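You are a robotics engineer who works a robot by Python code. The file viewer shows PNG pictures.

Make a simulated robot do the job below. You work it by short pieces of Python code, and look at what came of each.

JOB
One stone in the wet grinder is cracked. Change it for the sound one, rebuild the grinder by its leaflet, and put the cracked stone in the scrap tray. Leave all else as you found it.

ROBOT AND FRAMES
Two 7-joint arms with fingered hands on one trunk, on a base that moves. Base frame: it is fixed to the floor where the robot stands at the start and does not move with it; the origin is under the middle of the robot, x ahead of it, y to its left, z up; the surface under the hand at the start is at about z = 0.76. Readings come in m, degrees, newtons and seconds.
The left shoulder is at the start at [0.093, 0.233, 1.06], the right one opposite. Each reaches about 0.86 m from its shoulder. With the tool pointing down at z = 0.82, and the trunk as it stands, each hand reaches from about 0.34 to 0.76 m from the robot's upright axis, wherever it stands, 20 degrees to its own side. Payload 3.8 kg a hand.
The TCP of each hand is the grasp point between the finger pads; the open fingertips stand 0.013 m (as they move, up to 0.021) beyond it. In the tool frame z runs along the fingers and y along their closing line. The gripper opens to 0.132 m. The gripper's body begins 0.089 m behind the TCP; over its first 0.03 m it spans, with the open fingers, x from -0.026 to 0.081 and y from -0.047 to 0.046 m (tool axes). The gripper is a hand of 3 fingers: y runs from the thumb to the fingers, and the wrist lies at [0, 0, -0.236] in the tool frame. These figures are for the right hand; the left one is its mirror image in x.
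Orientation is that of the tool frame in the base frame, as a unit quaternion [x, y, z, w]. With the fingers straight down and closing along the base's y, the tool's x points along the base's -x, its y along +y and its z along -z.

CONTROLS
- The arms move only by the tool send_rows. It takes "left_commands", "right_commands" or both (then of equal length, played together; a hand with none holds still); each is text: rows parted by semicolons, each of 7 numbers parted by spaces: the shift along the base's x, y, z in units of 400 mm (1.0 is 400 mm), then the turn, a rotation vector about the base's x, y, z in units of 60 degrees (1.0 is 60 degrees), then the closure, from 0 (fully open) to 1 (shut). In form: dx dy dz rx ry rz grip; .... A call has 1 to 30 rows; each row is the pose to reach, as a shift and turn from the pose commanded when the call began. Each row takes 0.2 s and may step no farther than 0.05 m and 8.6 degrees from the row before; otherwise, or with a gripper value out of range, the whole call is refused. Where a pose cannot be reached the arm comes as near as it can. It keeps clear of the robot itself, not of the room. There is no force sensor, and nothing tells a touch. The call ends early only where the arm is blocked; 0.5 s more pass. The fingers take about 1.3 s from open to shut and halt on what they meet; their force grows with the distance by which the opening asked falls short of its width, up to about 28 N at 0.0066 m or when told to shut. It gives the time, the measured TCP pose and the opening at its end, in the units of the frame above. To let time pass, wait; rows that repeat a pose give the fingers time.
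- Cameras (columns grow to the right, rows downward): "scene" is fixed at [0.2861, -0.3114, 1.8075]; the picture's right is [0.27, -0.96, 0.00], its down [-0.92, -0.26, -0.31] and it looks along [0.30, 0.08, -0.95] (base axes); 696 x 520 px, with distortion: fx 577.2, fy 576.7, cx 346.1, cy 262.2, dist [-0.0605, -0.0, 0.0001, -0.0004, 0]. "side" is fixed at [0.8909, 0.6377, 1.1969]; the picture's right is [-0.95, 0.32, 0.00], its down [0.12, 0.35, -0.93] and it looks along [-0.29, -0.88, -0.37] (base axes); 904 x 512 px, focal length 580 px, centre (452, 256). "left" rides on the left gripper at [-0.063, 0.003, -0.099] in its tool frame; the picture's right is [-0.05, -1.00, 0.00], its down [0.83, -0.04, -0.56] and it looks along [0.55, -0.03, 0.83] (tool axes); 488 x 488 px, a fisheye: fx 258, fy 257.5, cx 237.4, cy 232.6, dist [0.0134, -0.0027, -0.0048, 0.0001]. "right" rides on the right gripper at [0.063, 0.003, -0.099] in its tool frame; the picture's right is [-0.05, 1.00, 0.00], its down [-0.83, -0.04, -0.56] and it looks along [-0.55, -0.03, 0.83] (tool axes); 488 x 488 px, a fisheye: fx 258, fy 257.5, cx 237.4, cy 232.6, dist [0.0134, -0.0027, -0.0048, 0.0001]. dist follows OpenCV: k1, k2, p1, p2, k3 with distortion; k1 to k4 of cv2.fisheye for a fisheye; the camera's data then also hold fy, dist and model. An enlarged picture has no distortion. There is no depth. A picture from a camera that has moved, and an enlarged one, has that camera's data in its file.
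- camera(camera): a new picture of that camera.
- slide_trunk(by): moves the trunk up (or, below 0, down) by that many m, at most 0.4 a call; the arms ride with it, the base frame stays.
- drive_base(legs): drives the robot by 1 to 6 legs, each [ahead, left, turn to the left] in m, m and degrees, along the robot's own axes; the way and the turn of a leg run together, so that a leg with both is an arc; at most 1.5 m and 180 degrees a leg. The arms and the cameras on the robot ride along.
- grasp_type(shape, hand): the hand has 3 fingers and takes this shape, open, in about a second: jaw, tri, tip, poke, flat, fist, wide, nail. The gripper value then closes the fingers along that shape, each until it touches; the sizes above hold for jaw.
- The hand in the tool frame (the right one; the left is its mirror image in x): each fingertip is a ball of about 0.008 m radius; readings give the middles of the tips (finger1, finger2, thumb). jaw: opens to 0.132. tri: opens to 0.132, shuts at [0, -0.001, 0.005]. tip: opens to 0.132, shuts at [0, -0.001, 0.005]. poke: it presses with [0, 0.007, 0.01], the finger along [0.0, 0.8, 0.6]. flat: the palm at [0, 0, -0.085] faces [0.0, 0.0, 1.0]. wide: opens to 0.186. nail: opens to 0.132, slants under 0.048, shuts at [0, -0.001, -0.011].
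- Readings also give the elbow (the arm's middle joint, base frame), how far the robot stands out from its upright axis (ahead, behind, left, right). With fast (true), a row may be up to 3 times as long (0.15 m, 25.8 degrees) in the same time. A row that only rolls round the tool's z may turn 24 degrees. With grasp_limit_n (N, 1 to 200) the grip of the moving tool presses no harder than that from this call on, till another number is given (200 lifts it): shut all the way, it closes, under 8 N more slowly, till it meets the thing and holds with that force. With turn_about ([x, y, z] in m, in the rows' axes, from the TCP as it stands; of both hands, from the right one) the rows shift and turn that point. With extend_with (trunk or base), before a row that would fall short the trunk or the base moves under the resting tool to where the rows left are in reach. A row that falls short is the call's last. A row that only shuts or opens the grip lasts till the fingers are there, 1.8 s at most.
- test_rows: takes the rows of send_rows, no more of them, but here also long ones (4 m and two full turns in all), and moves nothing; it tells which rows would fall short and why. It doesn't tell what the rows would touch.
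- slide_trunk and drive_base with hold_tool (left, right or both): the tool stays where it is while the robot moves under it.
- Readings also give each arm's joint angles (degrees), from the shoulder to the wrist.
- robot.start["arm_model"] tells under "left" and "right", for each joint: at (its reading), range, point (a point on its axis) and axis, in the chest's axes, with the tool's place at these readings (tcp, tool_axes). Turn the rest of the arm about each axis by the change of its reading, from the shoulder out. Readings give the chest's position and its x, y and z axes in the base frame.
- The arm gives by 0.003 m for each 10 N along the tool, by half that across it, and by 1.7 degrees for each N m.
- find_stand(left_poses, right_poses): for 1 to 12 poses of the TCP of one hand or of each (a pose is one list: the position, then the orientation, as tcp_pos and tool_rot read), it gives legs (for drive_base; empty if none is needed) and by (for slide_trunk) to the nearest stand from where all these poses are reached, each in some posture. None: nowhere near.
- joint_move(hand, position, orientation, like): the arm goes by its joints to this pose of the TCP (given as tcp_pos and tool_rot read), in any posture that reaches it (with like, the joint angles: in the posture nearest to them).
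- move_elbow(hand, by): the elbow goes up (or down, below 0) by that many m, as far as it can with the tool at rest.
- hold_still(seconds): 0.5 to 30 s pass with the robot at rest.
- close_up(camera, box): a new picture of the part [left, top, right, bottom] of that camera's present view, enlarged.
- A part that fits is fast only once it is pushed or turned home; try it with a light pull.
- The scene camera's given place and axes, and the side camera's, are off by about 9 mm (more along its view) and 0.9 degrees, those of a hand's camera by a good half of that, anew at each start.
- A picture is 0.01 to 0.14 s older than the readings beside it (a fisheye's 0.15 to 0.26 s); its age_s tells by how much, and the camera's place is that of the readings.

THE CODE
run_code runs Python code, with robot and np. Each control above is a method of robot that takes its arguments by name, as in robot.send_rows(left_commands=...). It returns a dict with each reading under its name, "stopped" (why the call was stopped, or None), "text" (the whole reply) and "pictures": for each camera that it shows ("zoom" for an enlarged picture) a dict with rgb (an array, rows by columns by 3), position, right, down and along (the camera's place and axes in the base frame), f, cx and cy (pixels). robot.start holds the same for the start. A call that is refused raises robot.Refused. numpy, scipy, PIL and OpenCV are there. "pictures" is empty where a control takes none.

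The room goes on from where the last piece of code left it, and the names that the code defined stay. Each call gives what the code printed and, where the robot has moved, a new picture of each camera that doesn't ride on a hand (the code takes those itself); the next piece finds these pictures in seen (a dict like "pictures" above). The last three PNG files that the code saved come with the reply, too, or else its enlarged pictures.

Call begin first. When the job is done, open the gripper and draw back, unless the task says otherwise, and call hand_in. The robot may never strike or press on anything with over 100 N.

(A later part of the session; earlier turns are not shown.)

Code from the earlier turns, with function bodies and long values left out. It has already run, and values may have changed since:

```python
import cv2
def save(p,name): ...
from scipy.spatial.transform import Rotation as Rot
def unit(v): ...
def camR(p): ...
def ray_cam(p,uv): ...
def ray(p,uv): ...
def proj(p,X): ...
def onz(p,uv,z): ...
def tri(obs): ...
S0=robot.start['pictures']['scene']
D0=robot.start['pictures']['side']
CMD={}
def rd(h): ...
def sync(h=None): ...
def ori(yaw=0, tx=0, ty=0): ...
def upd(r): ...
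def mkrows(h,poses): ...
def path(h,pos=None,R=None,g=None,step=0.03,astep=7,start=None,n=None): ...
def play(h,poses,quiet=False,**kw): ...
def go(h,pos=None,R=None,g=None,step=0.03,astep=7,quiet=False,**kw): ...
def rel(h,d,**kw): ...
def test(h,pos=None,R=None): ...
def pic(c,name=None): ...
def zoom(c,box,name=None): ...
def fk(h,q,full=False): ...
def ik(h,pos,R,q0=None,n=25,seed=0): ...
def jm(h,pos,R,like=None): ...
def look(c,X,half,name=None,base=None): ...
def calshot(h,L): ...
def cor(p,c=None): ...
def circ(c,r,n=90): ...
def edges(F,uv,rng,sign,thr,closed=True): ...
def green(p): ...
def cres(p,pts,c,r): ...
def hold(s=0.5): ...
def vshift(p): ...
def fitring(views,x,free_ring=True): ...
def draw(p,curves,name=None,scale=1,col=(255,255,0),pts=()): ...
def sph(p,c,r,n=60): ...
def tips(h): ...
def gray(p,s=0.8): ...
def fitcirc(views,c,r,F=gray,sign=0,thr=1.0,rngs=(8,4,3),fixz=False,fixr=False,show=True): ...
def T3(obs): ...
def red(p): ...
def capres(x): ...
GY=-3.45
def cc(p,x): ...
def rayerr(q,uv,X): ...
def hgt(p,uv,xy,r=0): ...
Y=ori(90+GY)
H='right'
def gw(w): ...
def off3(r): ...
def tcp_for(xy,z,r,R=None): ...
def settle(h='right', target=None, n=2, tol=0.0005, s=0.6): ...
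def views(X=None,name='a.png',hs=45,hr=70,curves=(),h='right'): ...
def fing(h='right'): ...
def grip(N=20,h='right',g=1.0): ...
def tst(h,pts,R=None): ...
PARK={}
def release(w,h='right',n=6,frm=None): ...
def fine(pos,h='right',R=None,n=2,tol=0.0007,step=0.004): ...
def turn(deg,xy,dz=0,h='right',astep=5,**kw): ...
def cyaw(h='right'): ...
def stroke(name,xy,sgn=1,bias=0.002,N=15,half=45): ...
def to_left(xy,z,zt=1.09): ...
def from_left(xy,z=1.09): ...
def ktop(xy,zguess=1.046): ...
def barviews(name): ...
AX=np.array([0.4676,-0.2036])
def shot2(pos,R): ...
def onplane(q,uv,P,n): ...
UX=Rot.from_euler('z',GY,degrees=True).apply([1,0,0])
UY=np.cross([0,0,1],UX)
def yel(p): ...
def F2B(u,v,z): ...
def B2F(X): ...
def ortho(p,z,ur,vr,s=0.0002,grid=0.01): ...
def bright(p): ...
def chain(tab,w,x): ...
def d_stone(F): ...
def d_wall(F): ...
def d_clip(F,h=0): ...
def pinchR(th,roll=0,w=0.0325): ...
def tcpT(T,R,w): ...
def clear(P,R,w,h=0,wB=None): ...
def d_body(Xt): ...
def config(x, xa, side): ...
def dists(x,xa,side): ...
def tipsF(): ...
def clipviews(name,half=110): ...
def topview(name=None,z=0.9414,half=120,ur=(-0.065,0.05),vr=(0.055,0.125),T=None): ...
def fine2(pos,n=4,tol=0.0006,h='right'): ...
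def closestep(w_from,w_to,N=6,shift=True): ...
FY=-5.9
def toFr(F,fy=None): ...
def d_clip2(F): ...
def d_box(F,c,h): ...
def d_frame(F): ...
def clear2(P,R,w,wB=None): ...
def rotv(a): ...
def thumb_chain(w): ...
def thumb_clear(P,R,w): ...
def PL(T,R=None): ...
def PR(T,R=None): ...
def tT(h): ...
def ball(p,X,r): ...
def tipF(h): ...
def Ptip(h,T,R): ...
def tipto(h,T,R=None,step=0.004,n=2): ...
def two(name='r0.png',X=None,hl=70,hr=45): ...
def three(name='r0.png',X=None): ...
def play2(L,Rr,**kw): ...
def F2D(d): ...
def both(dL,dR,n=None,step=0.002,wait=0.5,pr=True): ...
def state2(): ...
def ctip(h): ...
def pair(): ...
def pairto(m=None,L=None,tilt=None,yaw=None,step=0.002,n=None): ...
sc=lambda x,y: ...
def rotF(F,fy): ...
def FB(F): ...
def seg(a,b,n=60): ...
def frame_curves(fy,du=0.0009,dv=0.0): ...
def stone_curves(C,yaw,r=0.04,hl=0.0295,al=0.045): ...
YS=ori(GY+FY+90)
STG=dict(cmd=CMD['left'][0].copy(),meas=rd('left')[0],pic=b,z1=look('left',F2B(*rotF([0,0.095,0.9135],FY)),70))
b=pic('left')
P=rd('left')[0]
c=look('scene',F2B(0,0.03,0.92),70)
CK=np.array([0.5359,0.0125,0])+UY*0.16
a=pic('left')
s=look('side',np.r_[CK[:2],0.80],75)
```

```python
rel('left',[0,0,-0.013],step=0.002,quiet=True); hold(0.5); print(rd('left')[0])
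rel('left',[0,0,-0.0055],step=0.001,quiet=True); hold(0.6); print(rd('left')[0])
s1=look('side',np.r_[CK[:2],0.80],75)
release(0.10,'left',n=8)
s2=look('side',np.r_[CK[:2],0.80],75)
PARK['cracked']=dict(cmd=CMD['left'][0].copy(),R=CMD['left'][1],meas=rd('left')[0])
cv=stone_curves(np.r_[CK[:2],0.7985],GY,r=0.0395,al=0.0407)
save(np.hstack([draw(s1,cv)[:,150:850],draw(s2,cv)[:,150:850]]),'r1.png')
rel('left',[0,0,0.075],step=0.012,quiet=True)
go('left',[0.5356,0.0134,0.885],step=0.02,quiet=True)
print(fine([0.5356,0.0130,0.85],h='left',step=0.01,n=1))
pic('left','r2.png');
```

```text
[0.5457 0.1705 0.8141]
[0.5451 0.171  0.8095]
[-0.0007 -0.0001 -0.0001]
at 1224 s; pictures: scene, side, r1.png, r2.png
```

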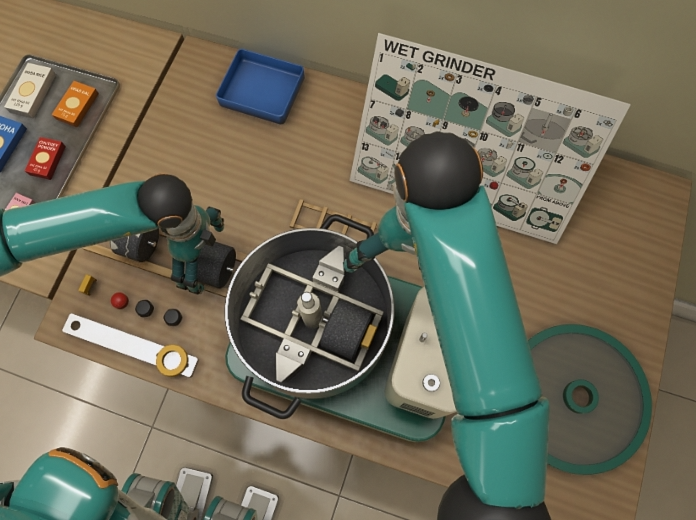

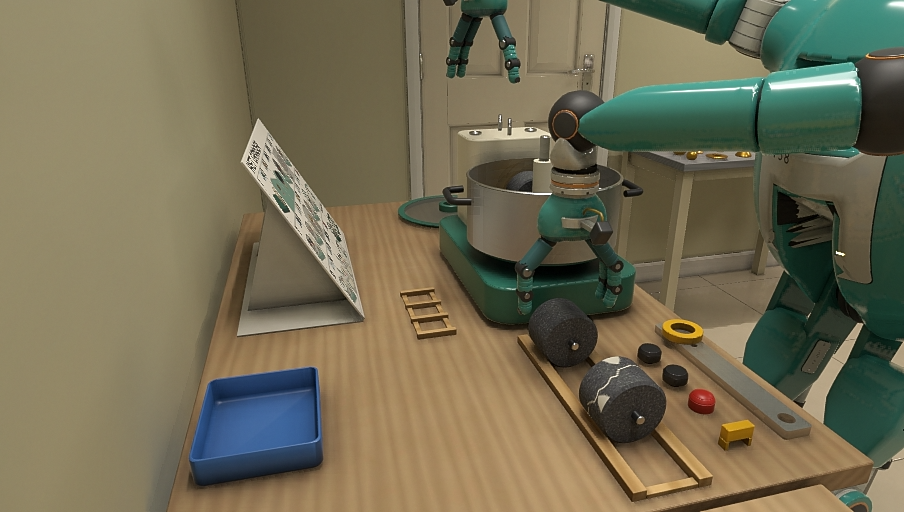

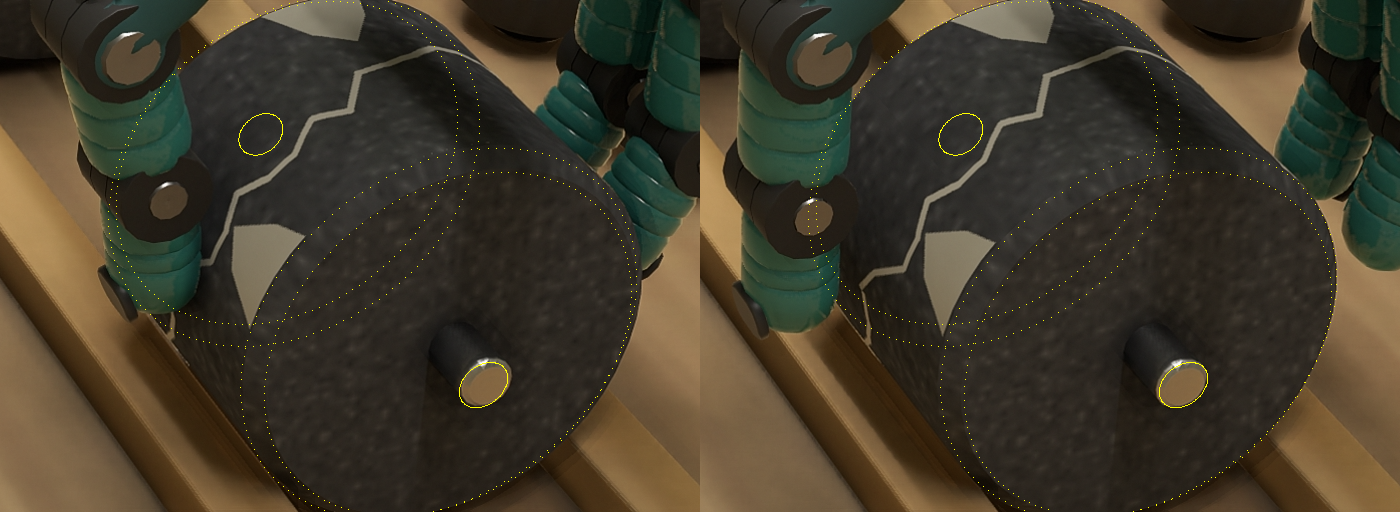

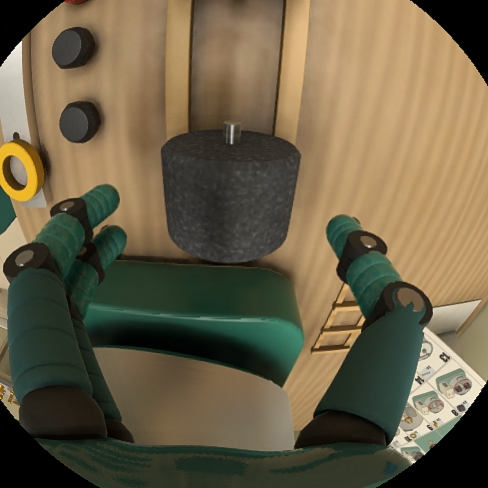

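```python
print(fine([0.5356,0.0134,0.8066],h='left',step=0.006,n=2))
a=pic('left')
p,R,_=CMD['left']
play('left',[(p,R,gw(w)) for w in (0.094,0.088,0.084,0.081,0.078)],quiet=True,grasp_limit_n=28)
grip(28,'left')
rel('left',[0,0,0.012],step=0.002,quiet=True); rel('left',[0,0,0.05],step=0.01); hold(0.6); fing('left')
b=pic('left')
def crop(p): return cv2.resize(p['rgb'][110:340,110:350],None,fx=3,fy=3,interpolation=cv2.INTER_CUBIC)
g=lambda im:(255*(im/255.)**0.7).astype(np.uint8)
save(np.hstack([g(crop(STG['inhand'])),g(crop(b))]),'r1.png')
P=rd('left')[0]; s=look('side',P,70); draw(s,stone_curves(P-[0,0.0009,0.0113],GY,r=0.0395,al=0.0407),'r2.png');
```

```text
[-0.0001  0.0007  0.0001]
w 0.073 [[-0.0122, 0.044, 0.0053], [0.0119, 0.0432, 0.006], [0.0004, -0.0463, 0.0045]] tcp [0.5359, 0.0139, 0.8074] err [ 0.5 -0.7  0.2] [ 0.17  0.16 -0.11]
left t=1234.5 pos [0.5355 0.013  0.8695] err mm [ 0.1 -1.6  0.3] deg [ 0.1 -0.1 -0.2] w 0.0729
w 0.0729 [[-0.0122, 0.044, 0.0053], [0.0119, 0.0432, 0.006], [0.0004, -0.0463, 0.0045]] tcp [0.5357, 0.0132, 0.8692] err [ 0.3 -1.4  0. ] [ 0.08 -0.08 -0.2 ]
at 1235 s; pictures: scene, side, r1.png, r2.png
```

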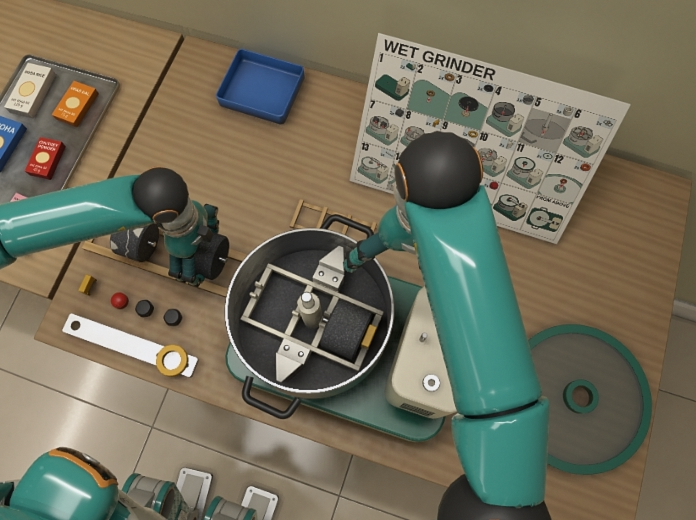

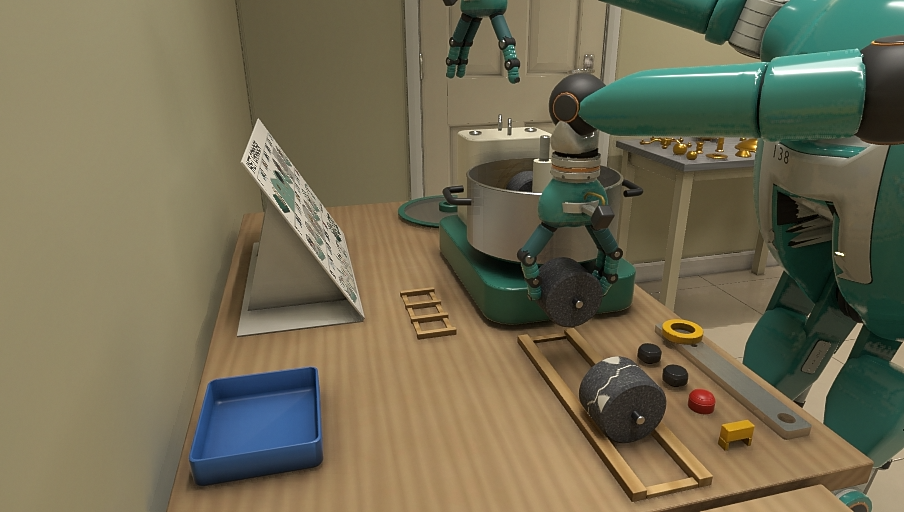

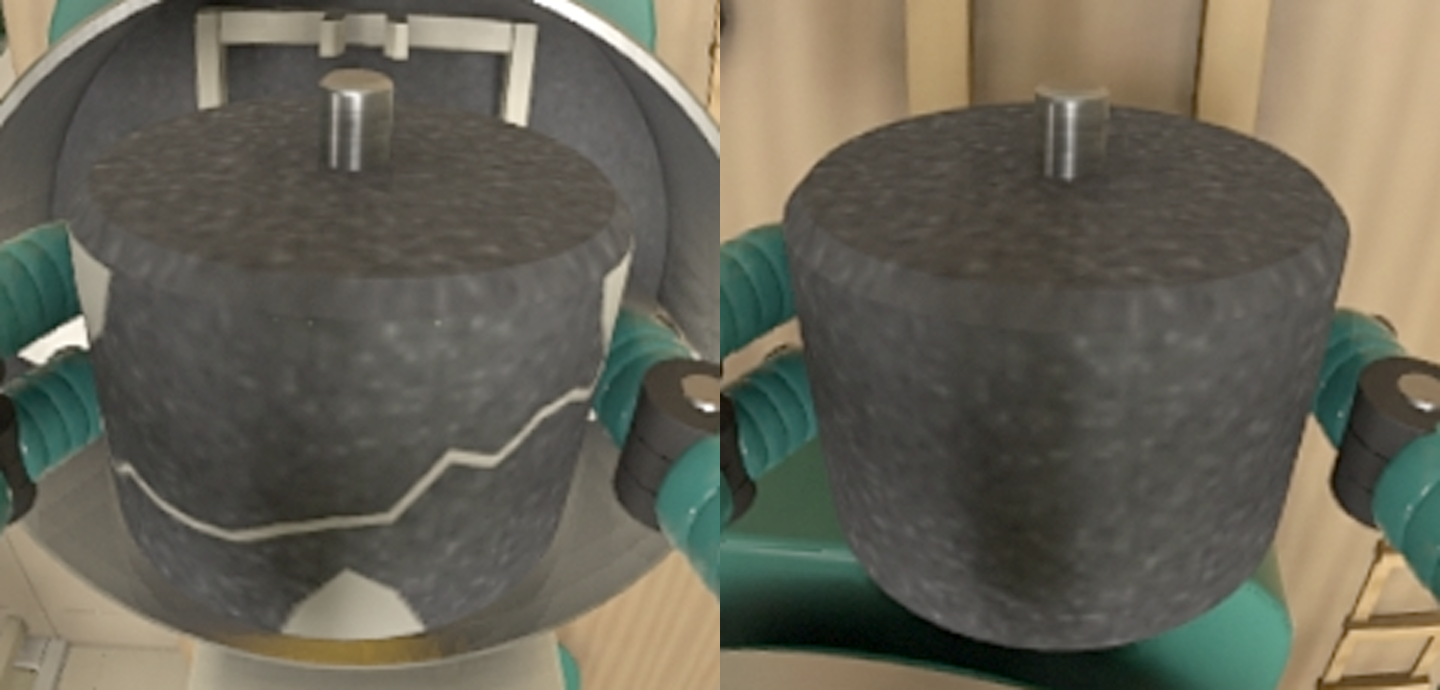

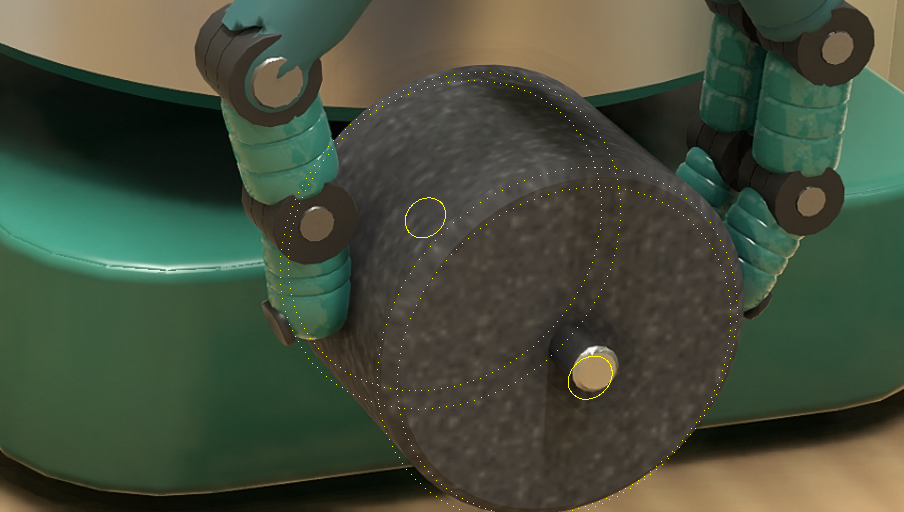

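```python
rel('left',[0,0.01,0.175],step=0.015,quiet=True)
UYf=F2D(rotF([0,1,0],FY)); UXf=F2D(rotF([1,0,0],FY))
TG=np.array([0.4786,-0.1428,0.0])
go('left',TG+UYf*0.010+[0,0,1.046],YS,step=0.012,quiet=True)
print(fine(TG+UYf*0.006+[0,0,0.995],h='left',step=0.006,n=1))
a=pic('left')
print(fine(TG+UYf*0.001+[0,0,0.965],h='left',step=0.004,n=1))
b=pic('left')
c=look('scene',F2B(0.004,0.03,0.94),45)
save(np.hstack([g(a['rgb']),g(b['rgb']),g(c['rgb'][:488,100:600])]),'r1.png')
print(STG['up22meas'],STG['up22cmd'])
```

```text
[-0.0019  0.0009  0.0011]
[ 0.     -0.0007 -0.0003]
[ 0.479  -0.1447  0.9461] [ 0.4775 -0.1423  0.9446]
at 1250 s; pictures: scene, side, r1.png
```

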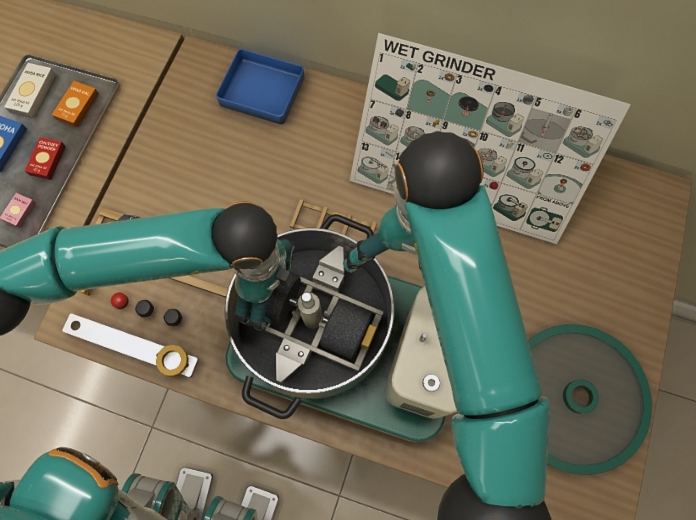

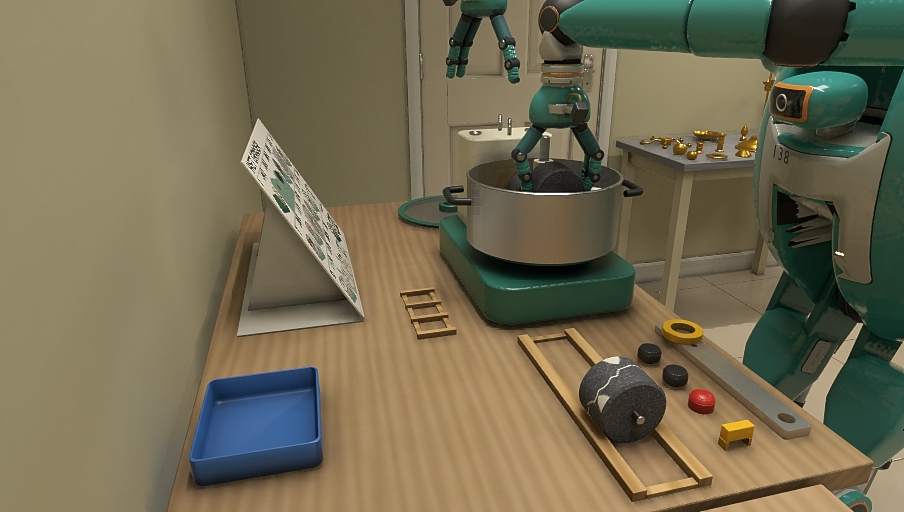

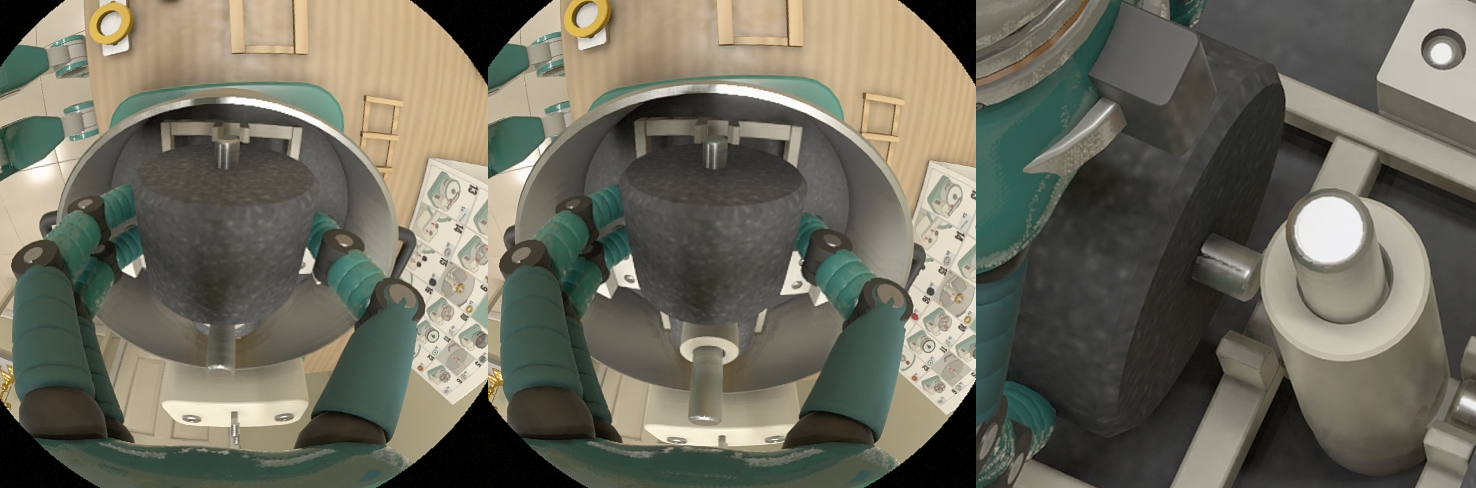

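```python
print(fine(TG+[0,0,0.946],h='left',step=0.003,n=1))
b=pic('left'); c=look('scene',F2B(0.004,0.025,0.93),35)
def crop2(p): return cv2.resize(p['rgb'][100:220,150:310],None,fx=4,fy=4,interpolation=cv2.INTER_CUBIC)
save(np.hstack([g(crop2(STG['up22'])),g(crop2(b))]),'r1.png'); save(g(c['rgb']),'r2.png')
```

```text
[ 0.0002 -0.0004  0.0005]
at 1252 s; pictures: scene, side, r1.png, r2.png
```

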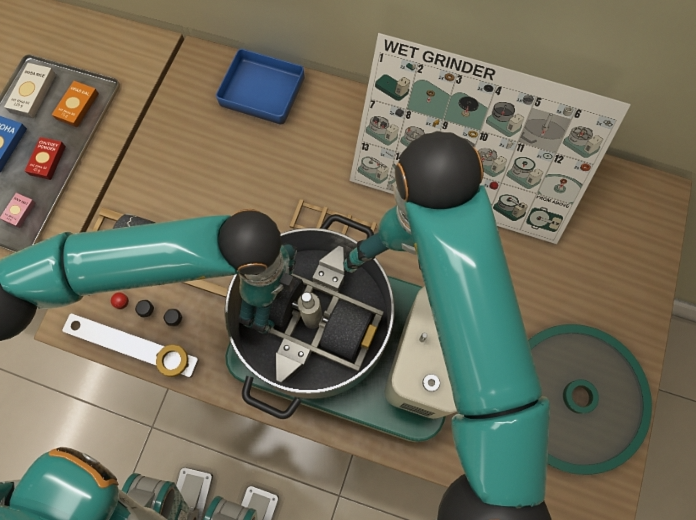

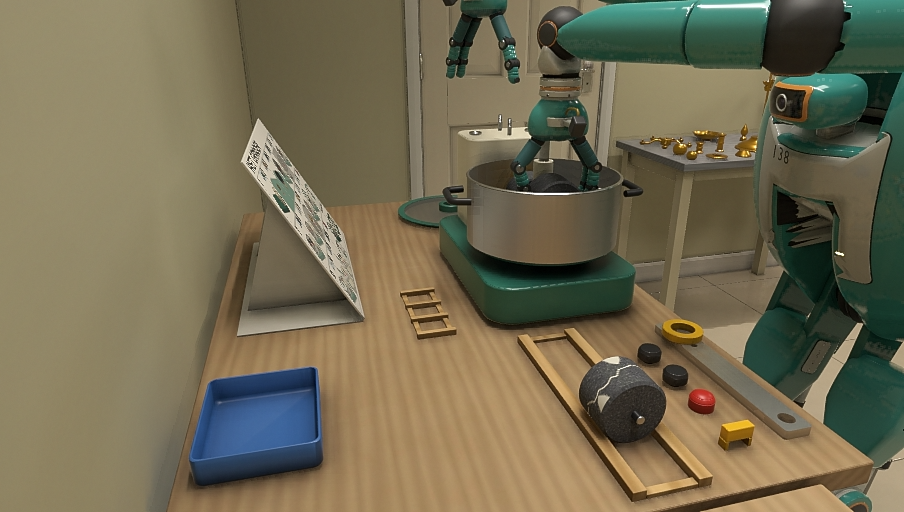

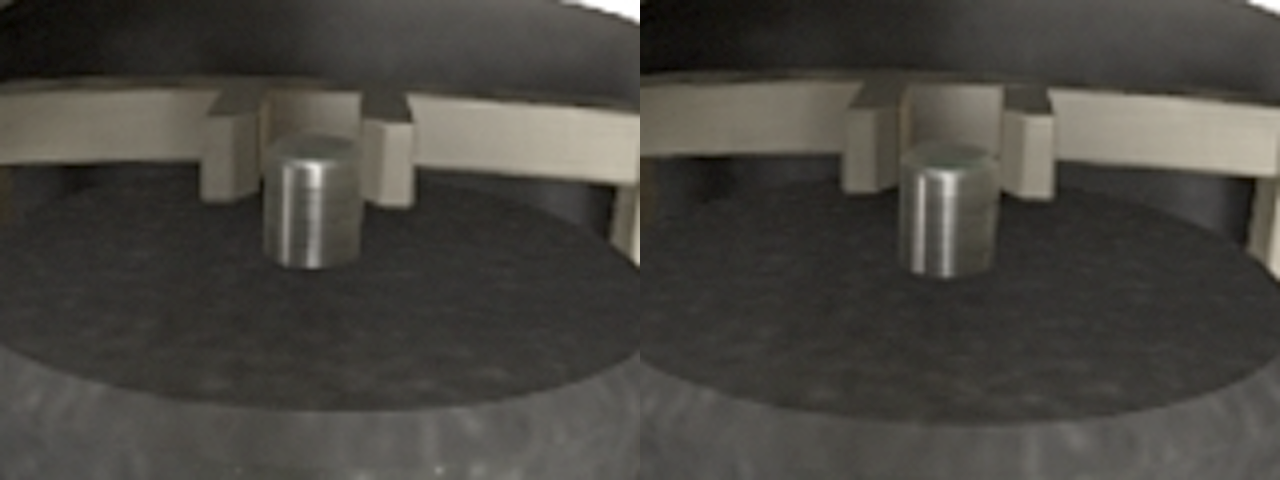

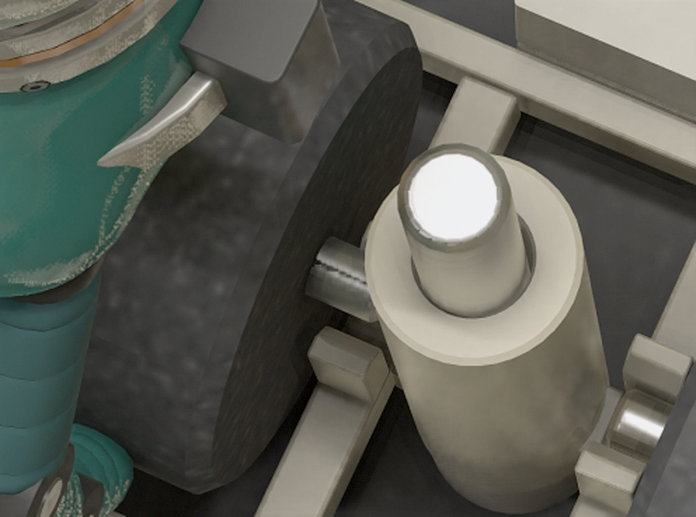

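```python
rel('left',UYf*0.0017,step=0.001,quiet=True)
rel('left',[0,0,-0.010],step=0.0015,quiet=True); hold(0.6); print(rd('left')[0]); a=pic('left')
rel('left',[0,0,-0.010],step=0.0015,quiet=True); hold(0.6); print(rd('left')[0]); b=pic('left')
rel('left',[0,0,-0.0045],step=0.001,quiet=True); hold(0.6); print(rd('left')[0], CMD['left'][0]); d=pic('left')
save(np.vstack([np.hstack([g(crop2(a)),g(crop2(b))]),np.hstack([g(crop2(d)),g(crop2(STG['pic']))])]),'r1.png')
c=look('scene',F2B(0.004,0.025,0.93),35); save(g(c['rgb']),'r2.png')
```

```text
[ 0.4799 -0.1427  0.9353]
[ 0.4796 -0.1434  0.9267]
[ 0.4791 -0.1425  0.9232] [ 0.4789 -0.1411  0.9215]
at 1259 s; pictures: scene, side, r1.png, r2.png
```

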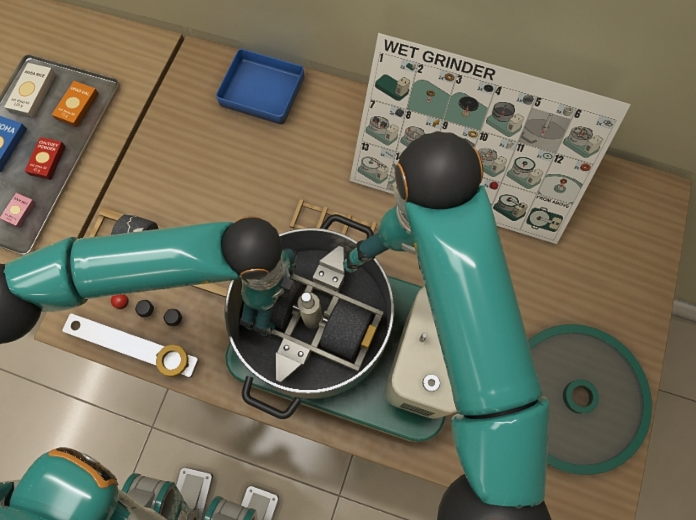

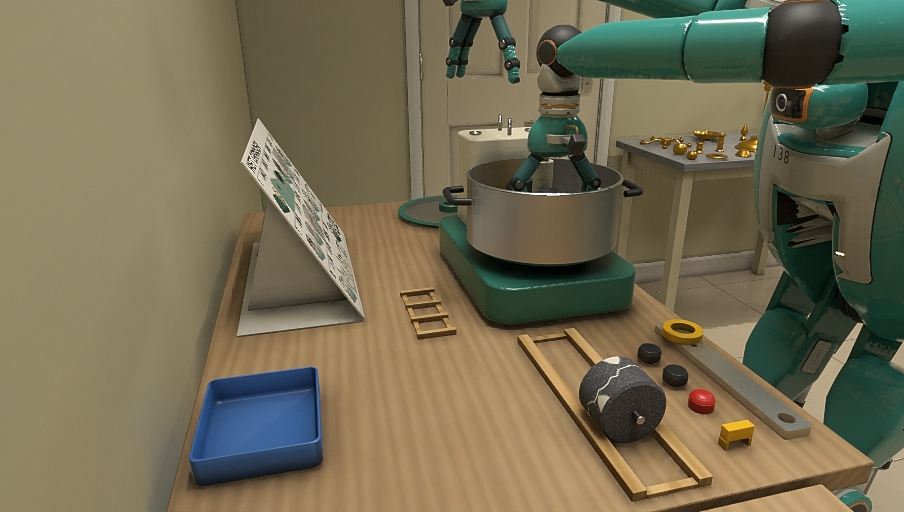

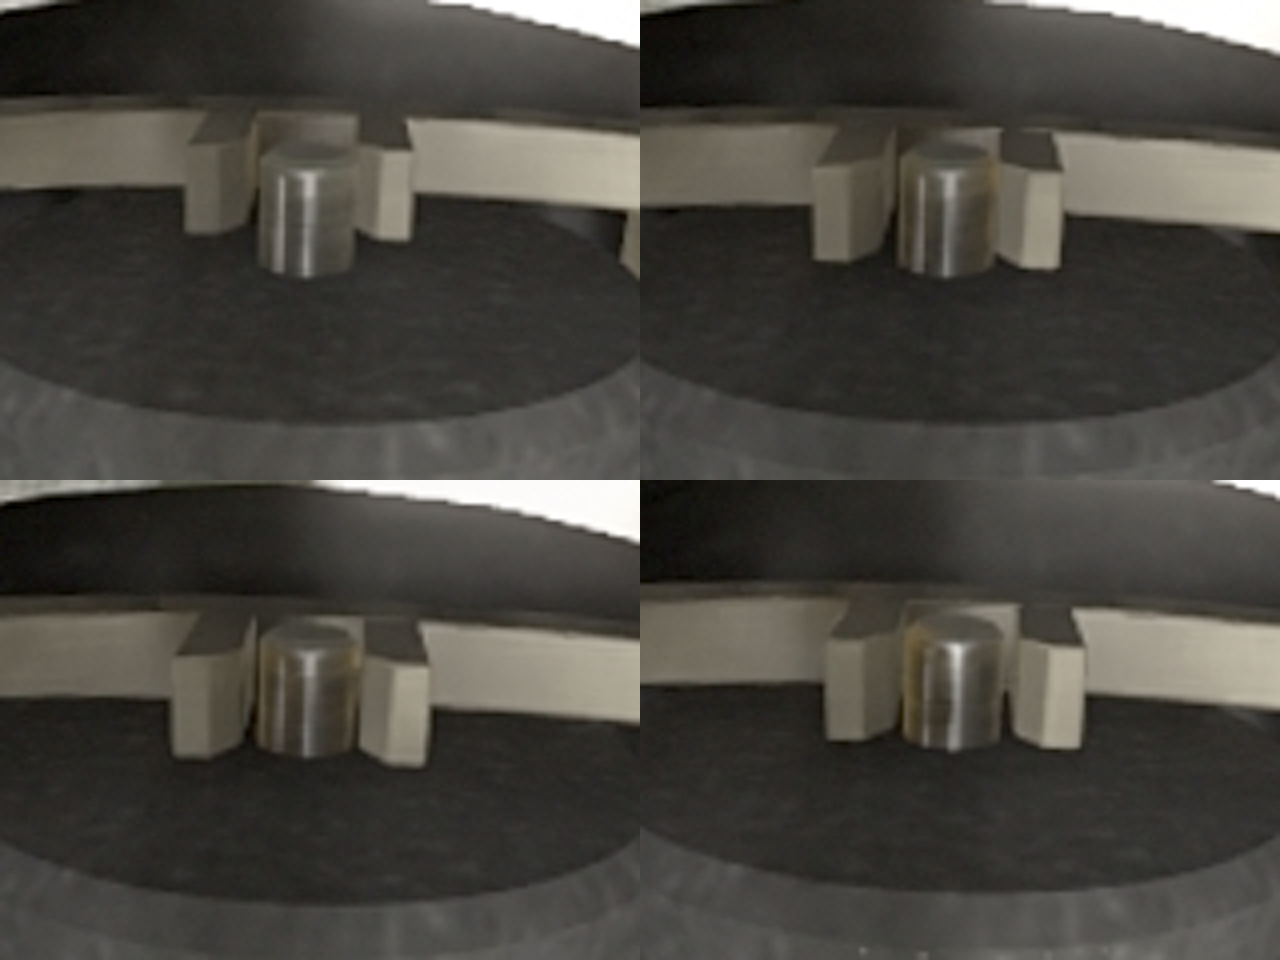

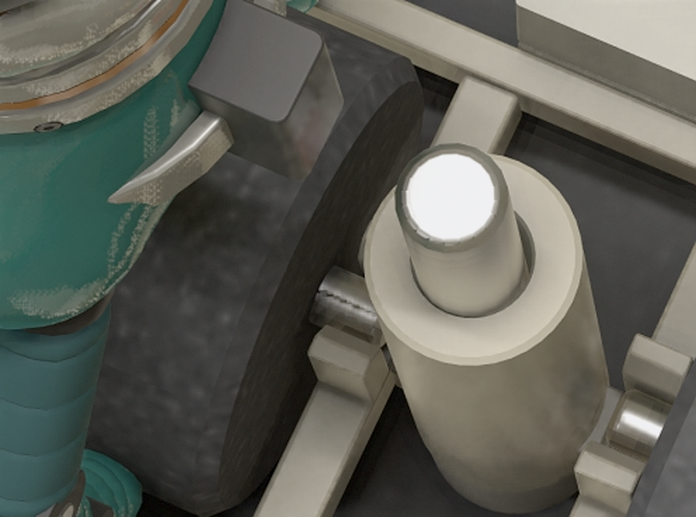

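```python
rel('left',-UYf*0.0008+[0,0,-0.0012],step=0.0006,quiet=True); hold(0.5); print(rd('left')[0])
p,R,gg=CMD['left']; A0=np.r_[AX,0]+UX*0.0005
rows=[(A0+Rot.from_euler('z',a_,degrees=True).apply(p-A0),Rot.from_euler('z',a_,degrees=True)*R,gg) for a_ in np.linspace(0.5,6.0,12)]
play('left',rows); hold(0.6)
d=pic('left')
release(0.10,'left',n=8)
e=pic('left')
rel('left',[0,0,0.05],step=0.008,quiet=True); rel('left',[0,0.0,0.09],step=0.02,quiet=True)
go('left',[0.45,0.15,1.07],ori(130),step=0.03); hold(0.5)
c=look('scene',F2B(0,0,0.91),110); draw(c,frame_curves(0),'r0.png',scale=1.5)
save(np.hstack([g(crop2(d)),g(crop2(e))]),'r1.png')
print(type(S0),type(D0))
```

```text
[ 0.4792 -0.1424  0.923 ]
left t=1263.4 pos [ 0.4734 -0.1438  0.9224] err mm [ 1.2 -2.7  2.1] deg [-0.1 -0.1 -0.2] w 0.0727
left t=1273.7 pos [0.4509 0.1488 1.0694] err mm [ 0.9 -1.2 -0.6] deg [ 0.   0.4 -0.1] w 0.0977
<class 'dict'> <class 'dict'>
at 1274 s; pictures: scene, side, r0.png, r1.png
```

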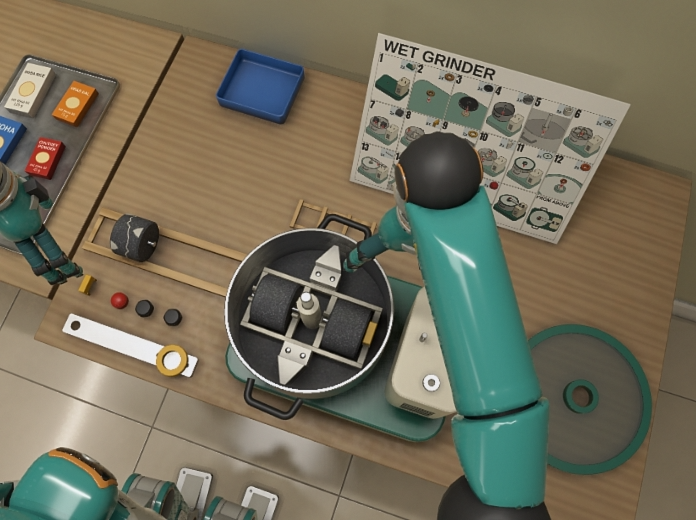

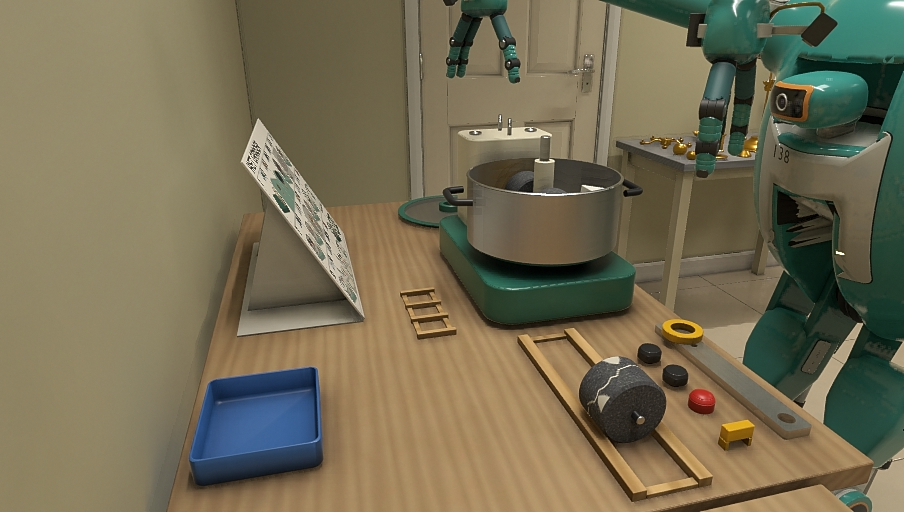

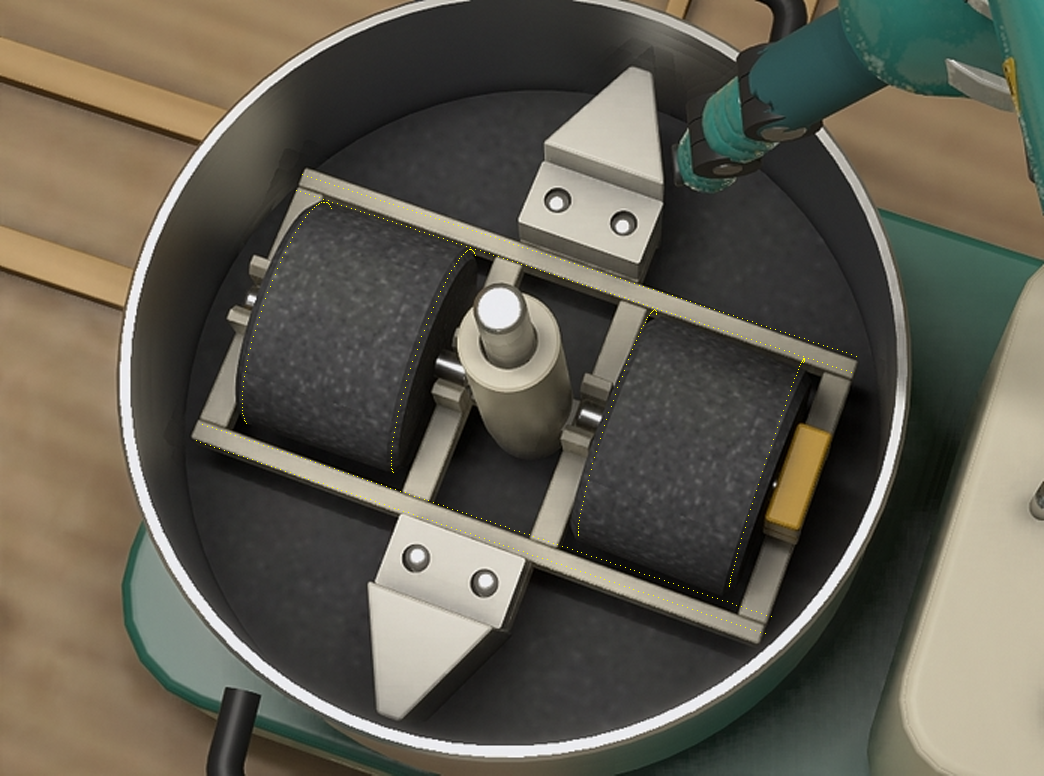

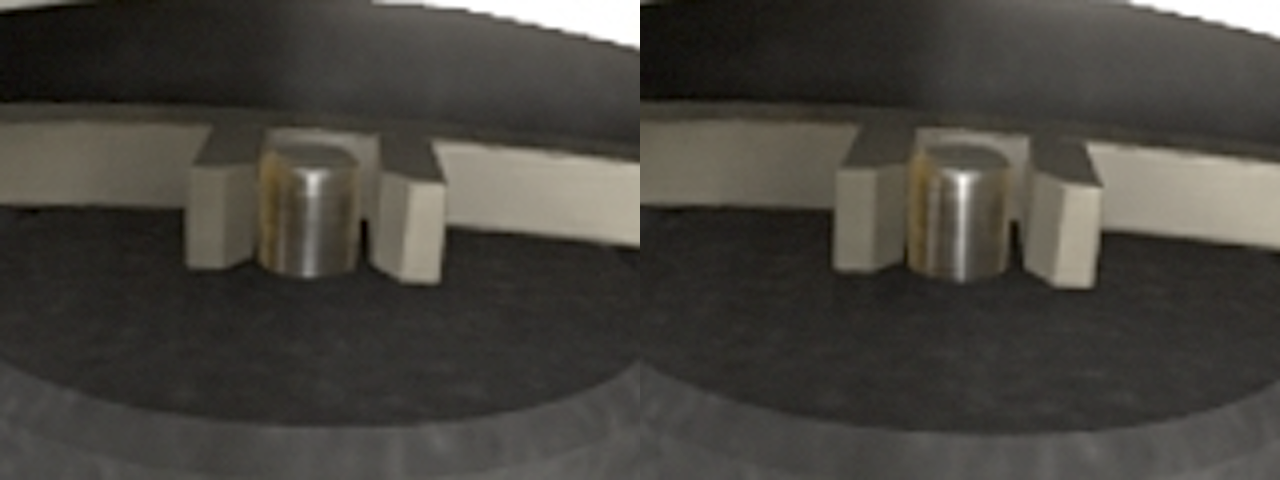

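```python
go(H,[0.48,-0.20,1.10],ori(140),g=gw(0.05),step=0.03,quiet=True)
go(H,F2B(0.0,0.12,1.06),Y,step=0.03,quiet=True)
Xf=F2B(0.002,0.097,0.92); VS=[]
for u,v in ((0.0,0.163),(0.06,0.16),(-0.05,0.16),(0.0,0.19)):
    go(H,F2B(u,v,1.005),step=0.02,quiet=True); hold(0.7); VS.append(look(H,Xf,42)); print(B2F(VS[-1]['position'])*1000)
save(np.vstack([np.hstack([g(VS[0]['rgb']),g(VS[1]['rgb'])]),np.hstack([g(VS[2]['rgb']),g(VS[3]['rgb'])])]),'r1.png')
save(ortho(VS[0],0.9255,(-0.03,0.03),(0.075,0.115),0.00007,0.005),'r2.png')
```

```text
[  -3.5368  101.8718 1102.8   ]
[  55.0823   99.9959 1101.4   ]
[ -52.9832   99.4919 1102.7   ]
[  -2.9751  127.4519 1103.    ]
at 1286 s; pictures: scene, side, r1.png, r2.png
```

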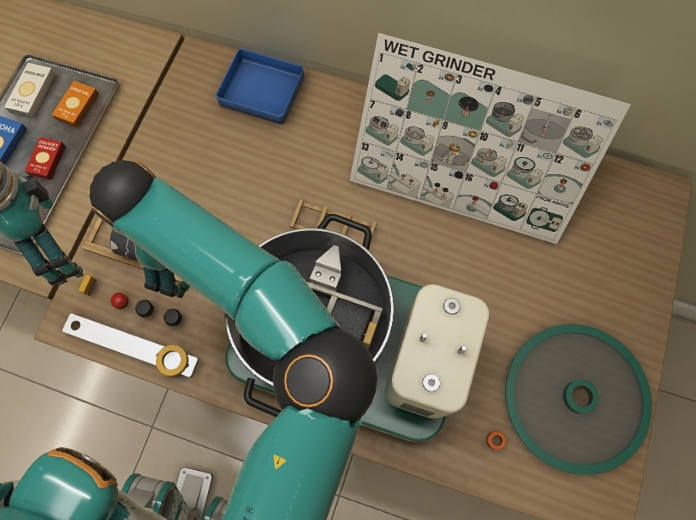

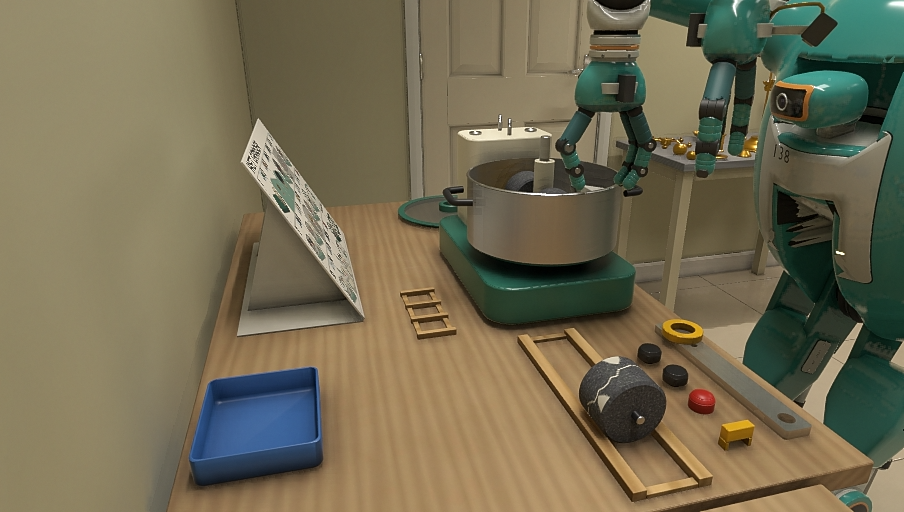

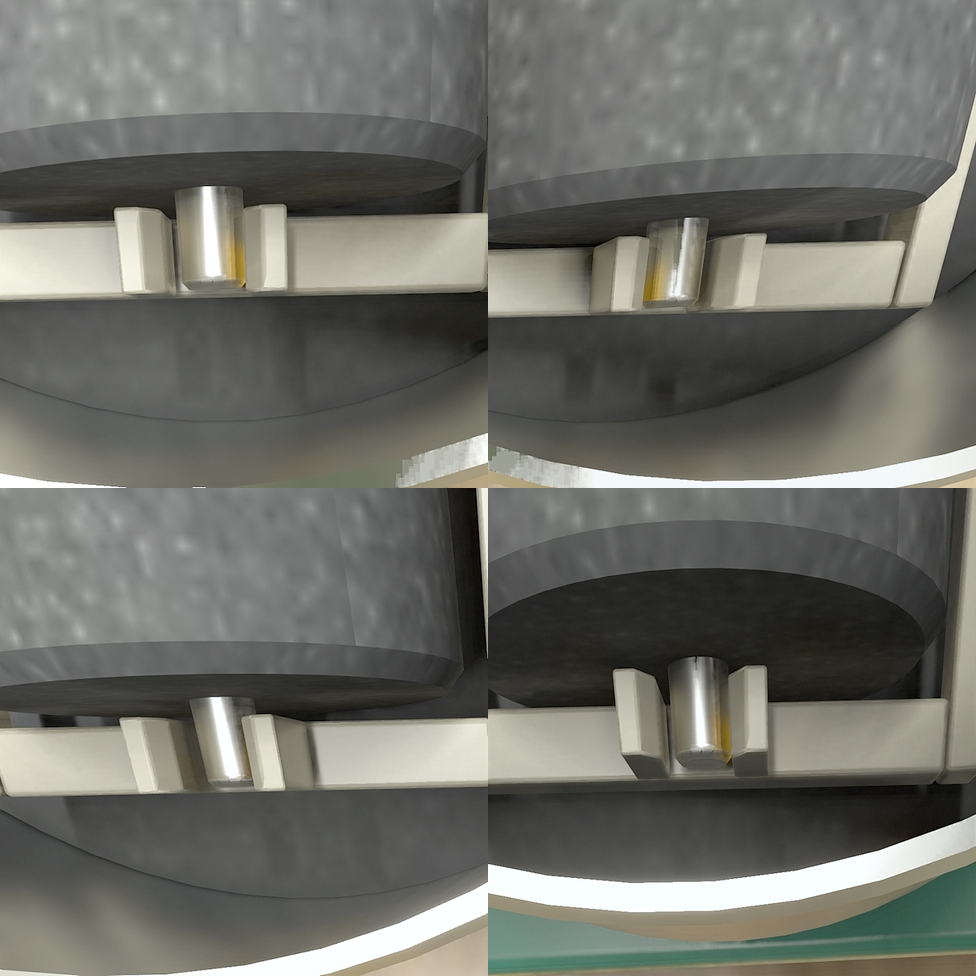

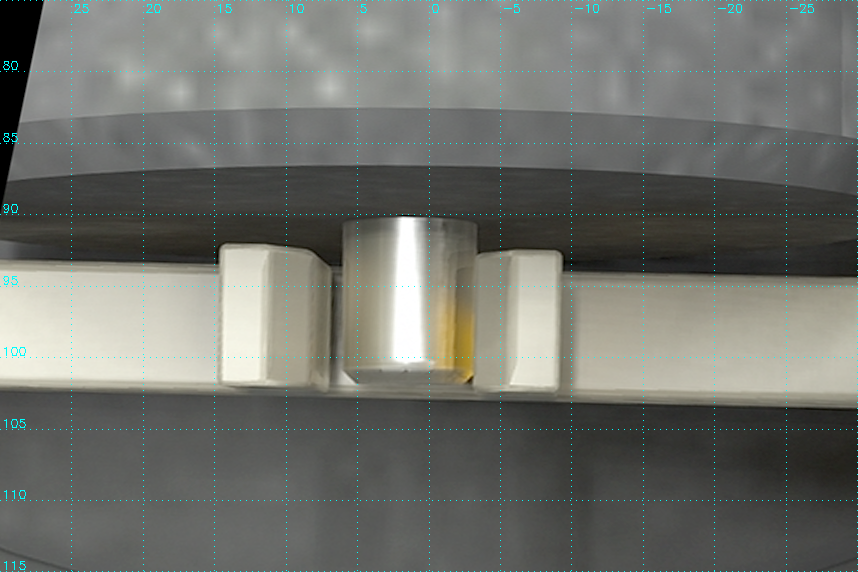

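```python
pts={'+in':[(114,207),(129,237),(120,230),(125,180)],'+out':[(122,292),(123,309),(135,303),(134,265)],'-in':[(286,205),(278,234),(273,227),(279,178)],'-out':[(286,288),(268,306),(281,298),(279,262)]}
FK={}
for k,v in pts.items():
    X_,res=T3(list(zip(VS,v))); FK[k]=B2F(X_); print(k,(FK[k]*1000).round(1),(res*1000).round(1))
FC=np.mean(list(FK.values()),axis=0); print(FC)
go(H,F2B(0.0,0.10,1.09),step=0.03,quiet=True)
go(H,[0.53,-0.33,1.12],ori(200),g=0.0,step=0.03,quiet=True)
pc=PARK['clip']
go('left',pc['cmd']+[0,0,0.15],pc['R'],g=gw(0.028),step=0.03,quiet=True)
go('left',pc['cmd']+[0,0,0.04],step=0.02,quiet=True); hold(0.6)
c=look('scene',pc['meas'],40); s=look('side',pc['meas'],45)
print(fine(pc['meas']+[0,0,0.0035],h='left',step=0.006,n=2))
a=look('left',rd('left')[0],70)
save(np.hstack([pc['pic']['rgb'],a['rgb'],s['rgb'][:488,200:700]]),'r1.png')
```

```text
+in [ 14.6  92.3 925.9] [0.3 0.5 0.4 0.6]
+out [ 14.7 101.9 926.8] [0.3 0.4 0.3 0.4]
-in [ -9.1  92.9 925.7] [0.3 0.5 0.3 0.5]
-out [ -8.7 102.4 927.2] [0.3 0.4 0.1 0.2]
[0.0029 0.0974 0.9264]
[0.0012 0.0005 0.0005]
at 1300 s; pictures: scene, side, r1.png
```

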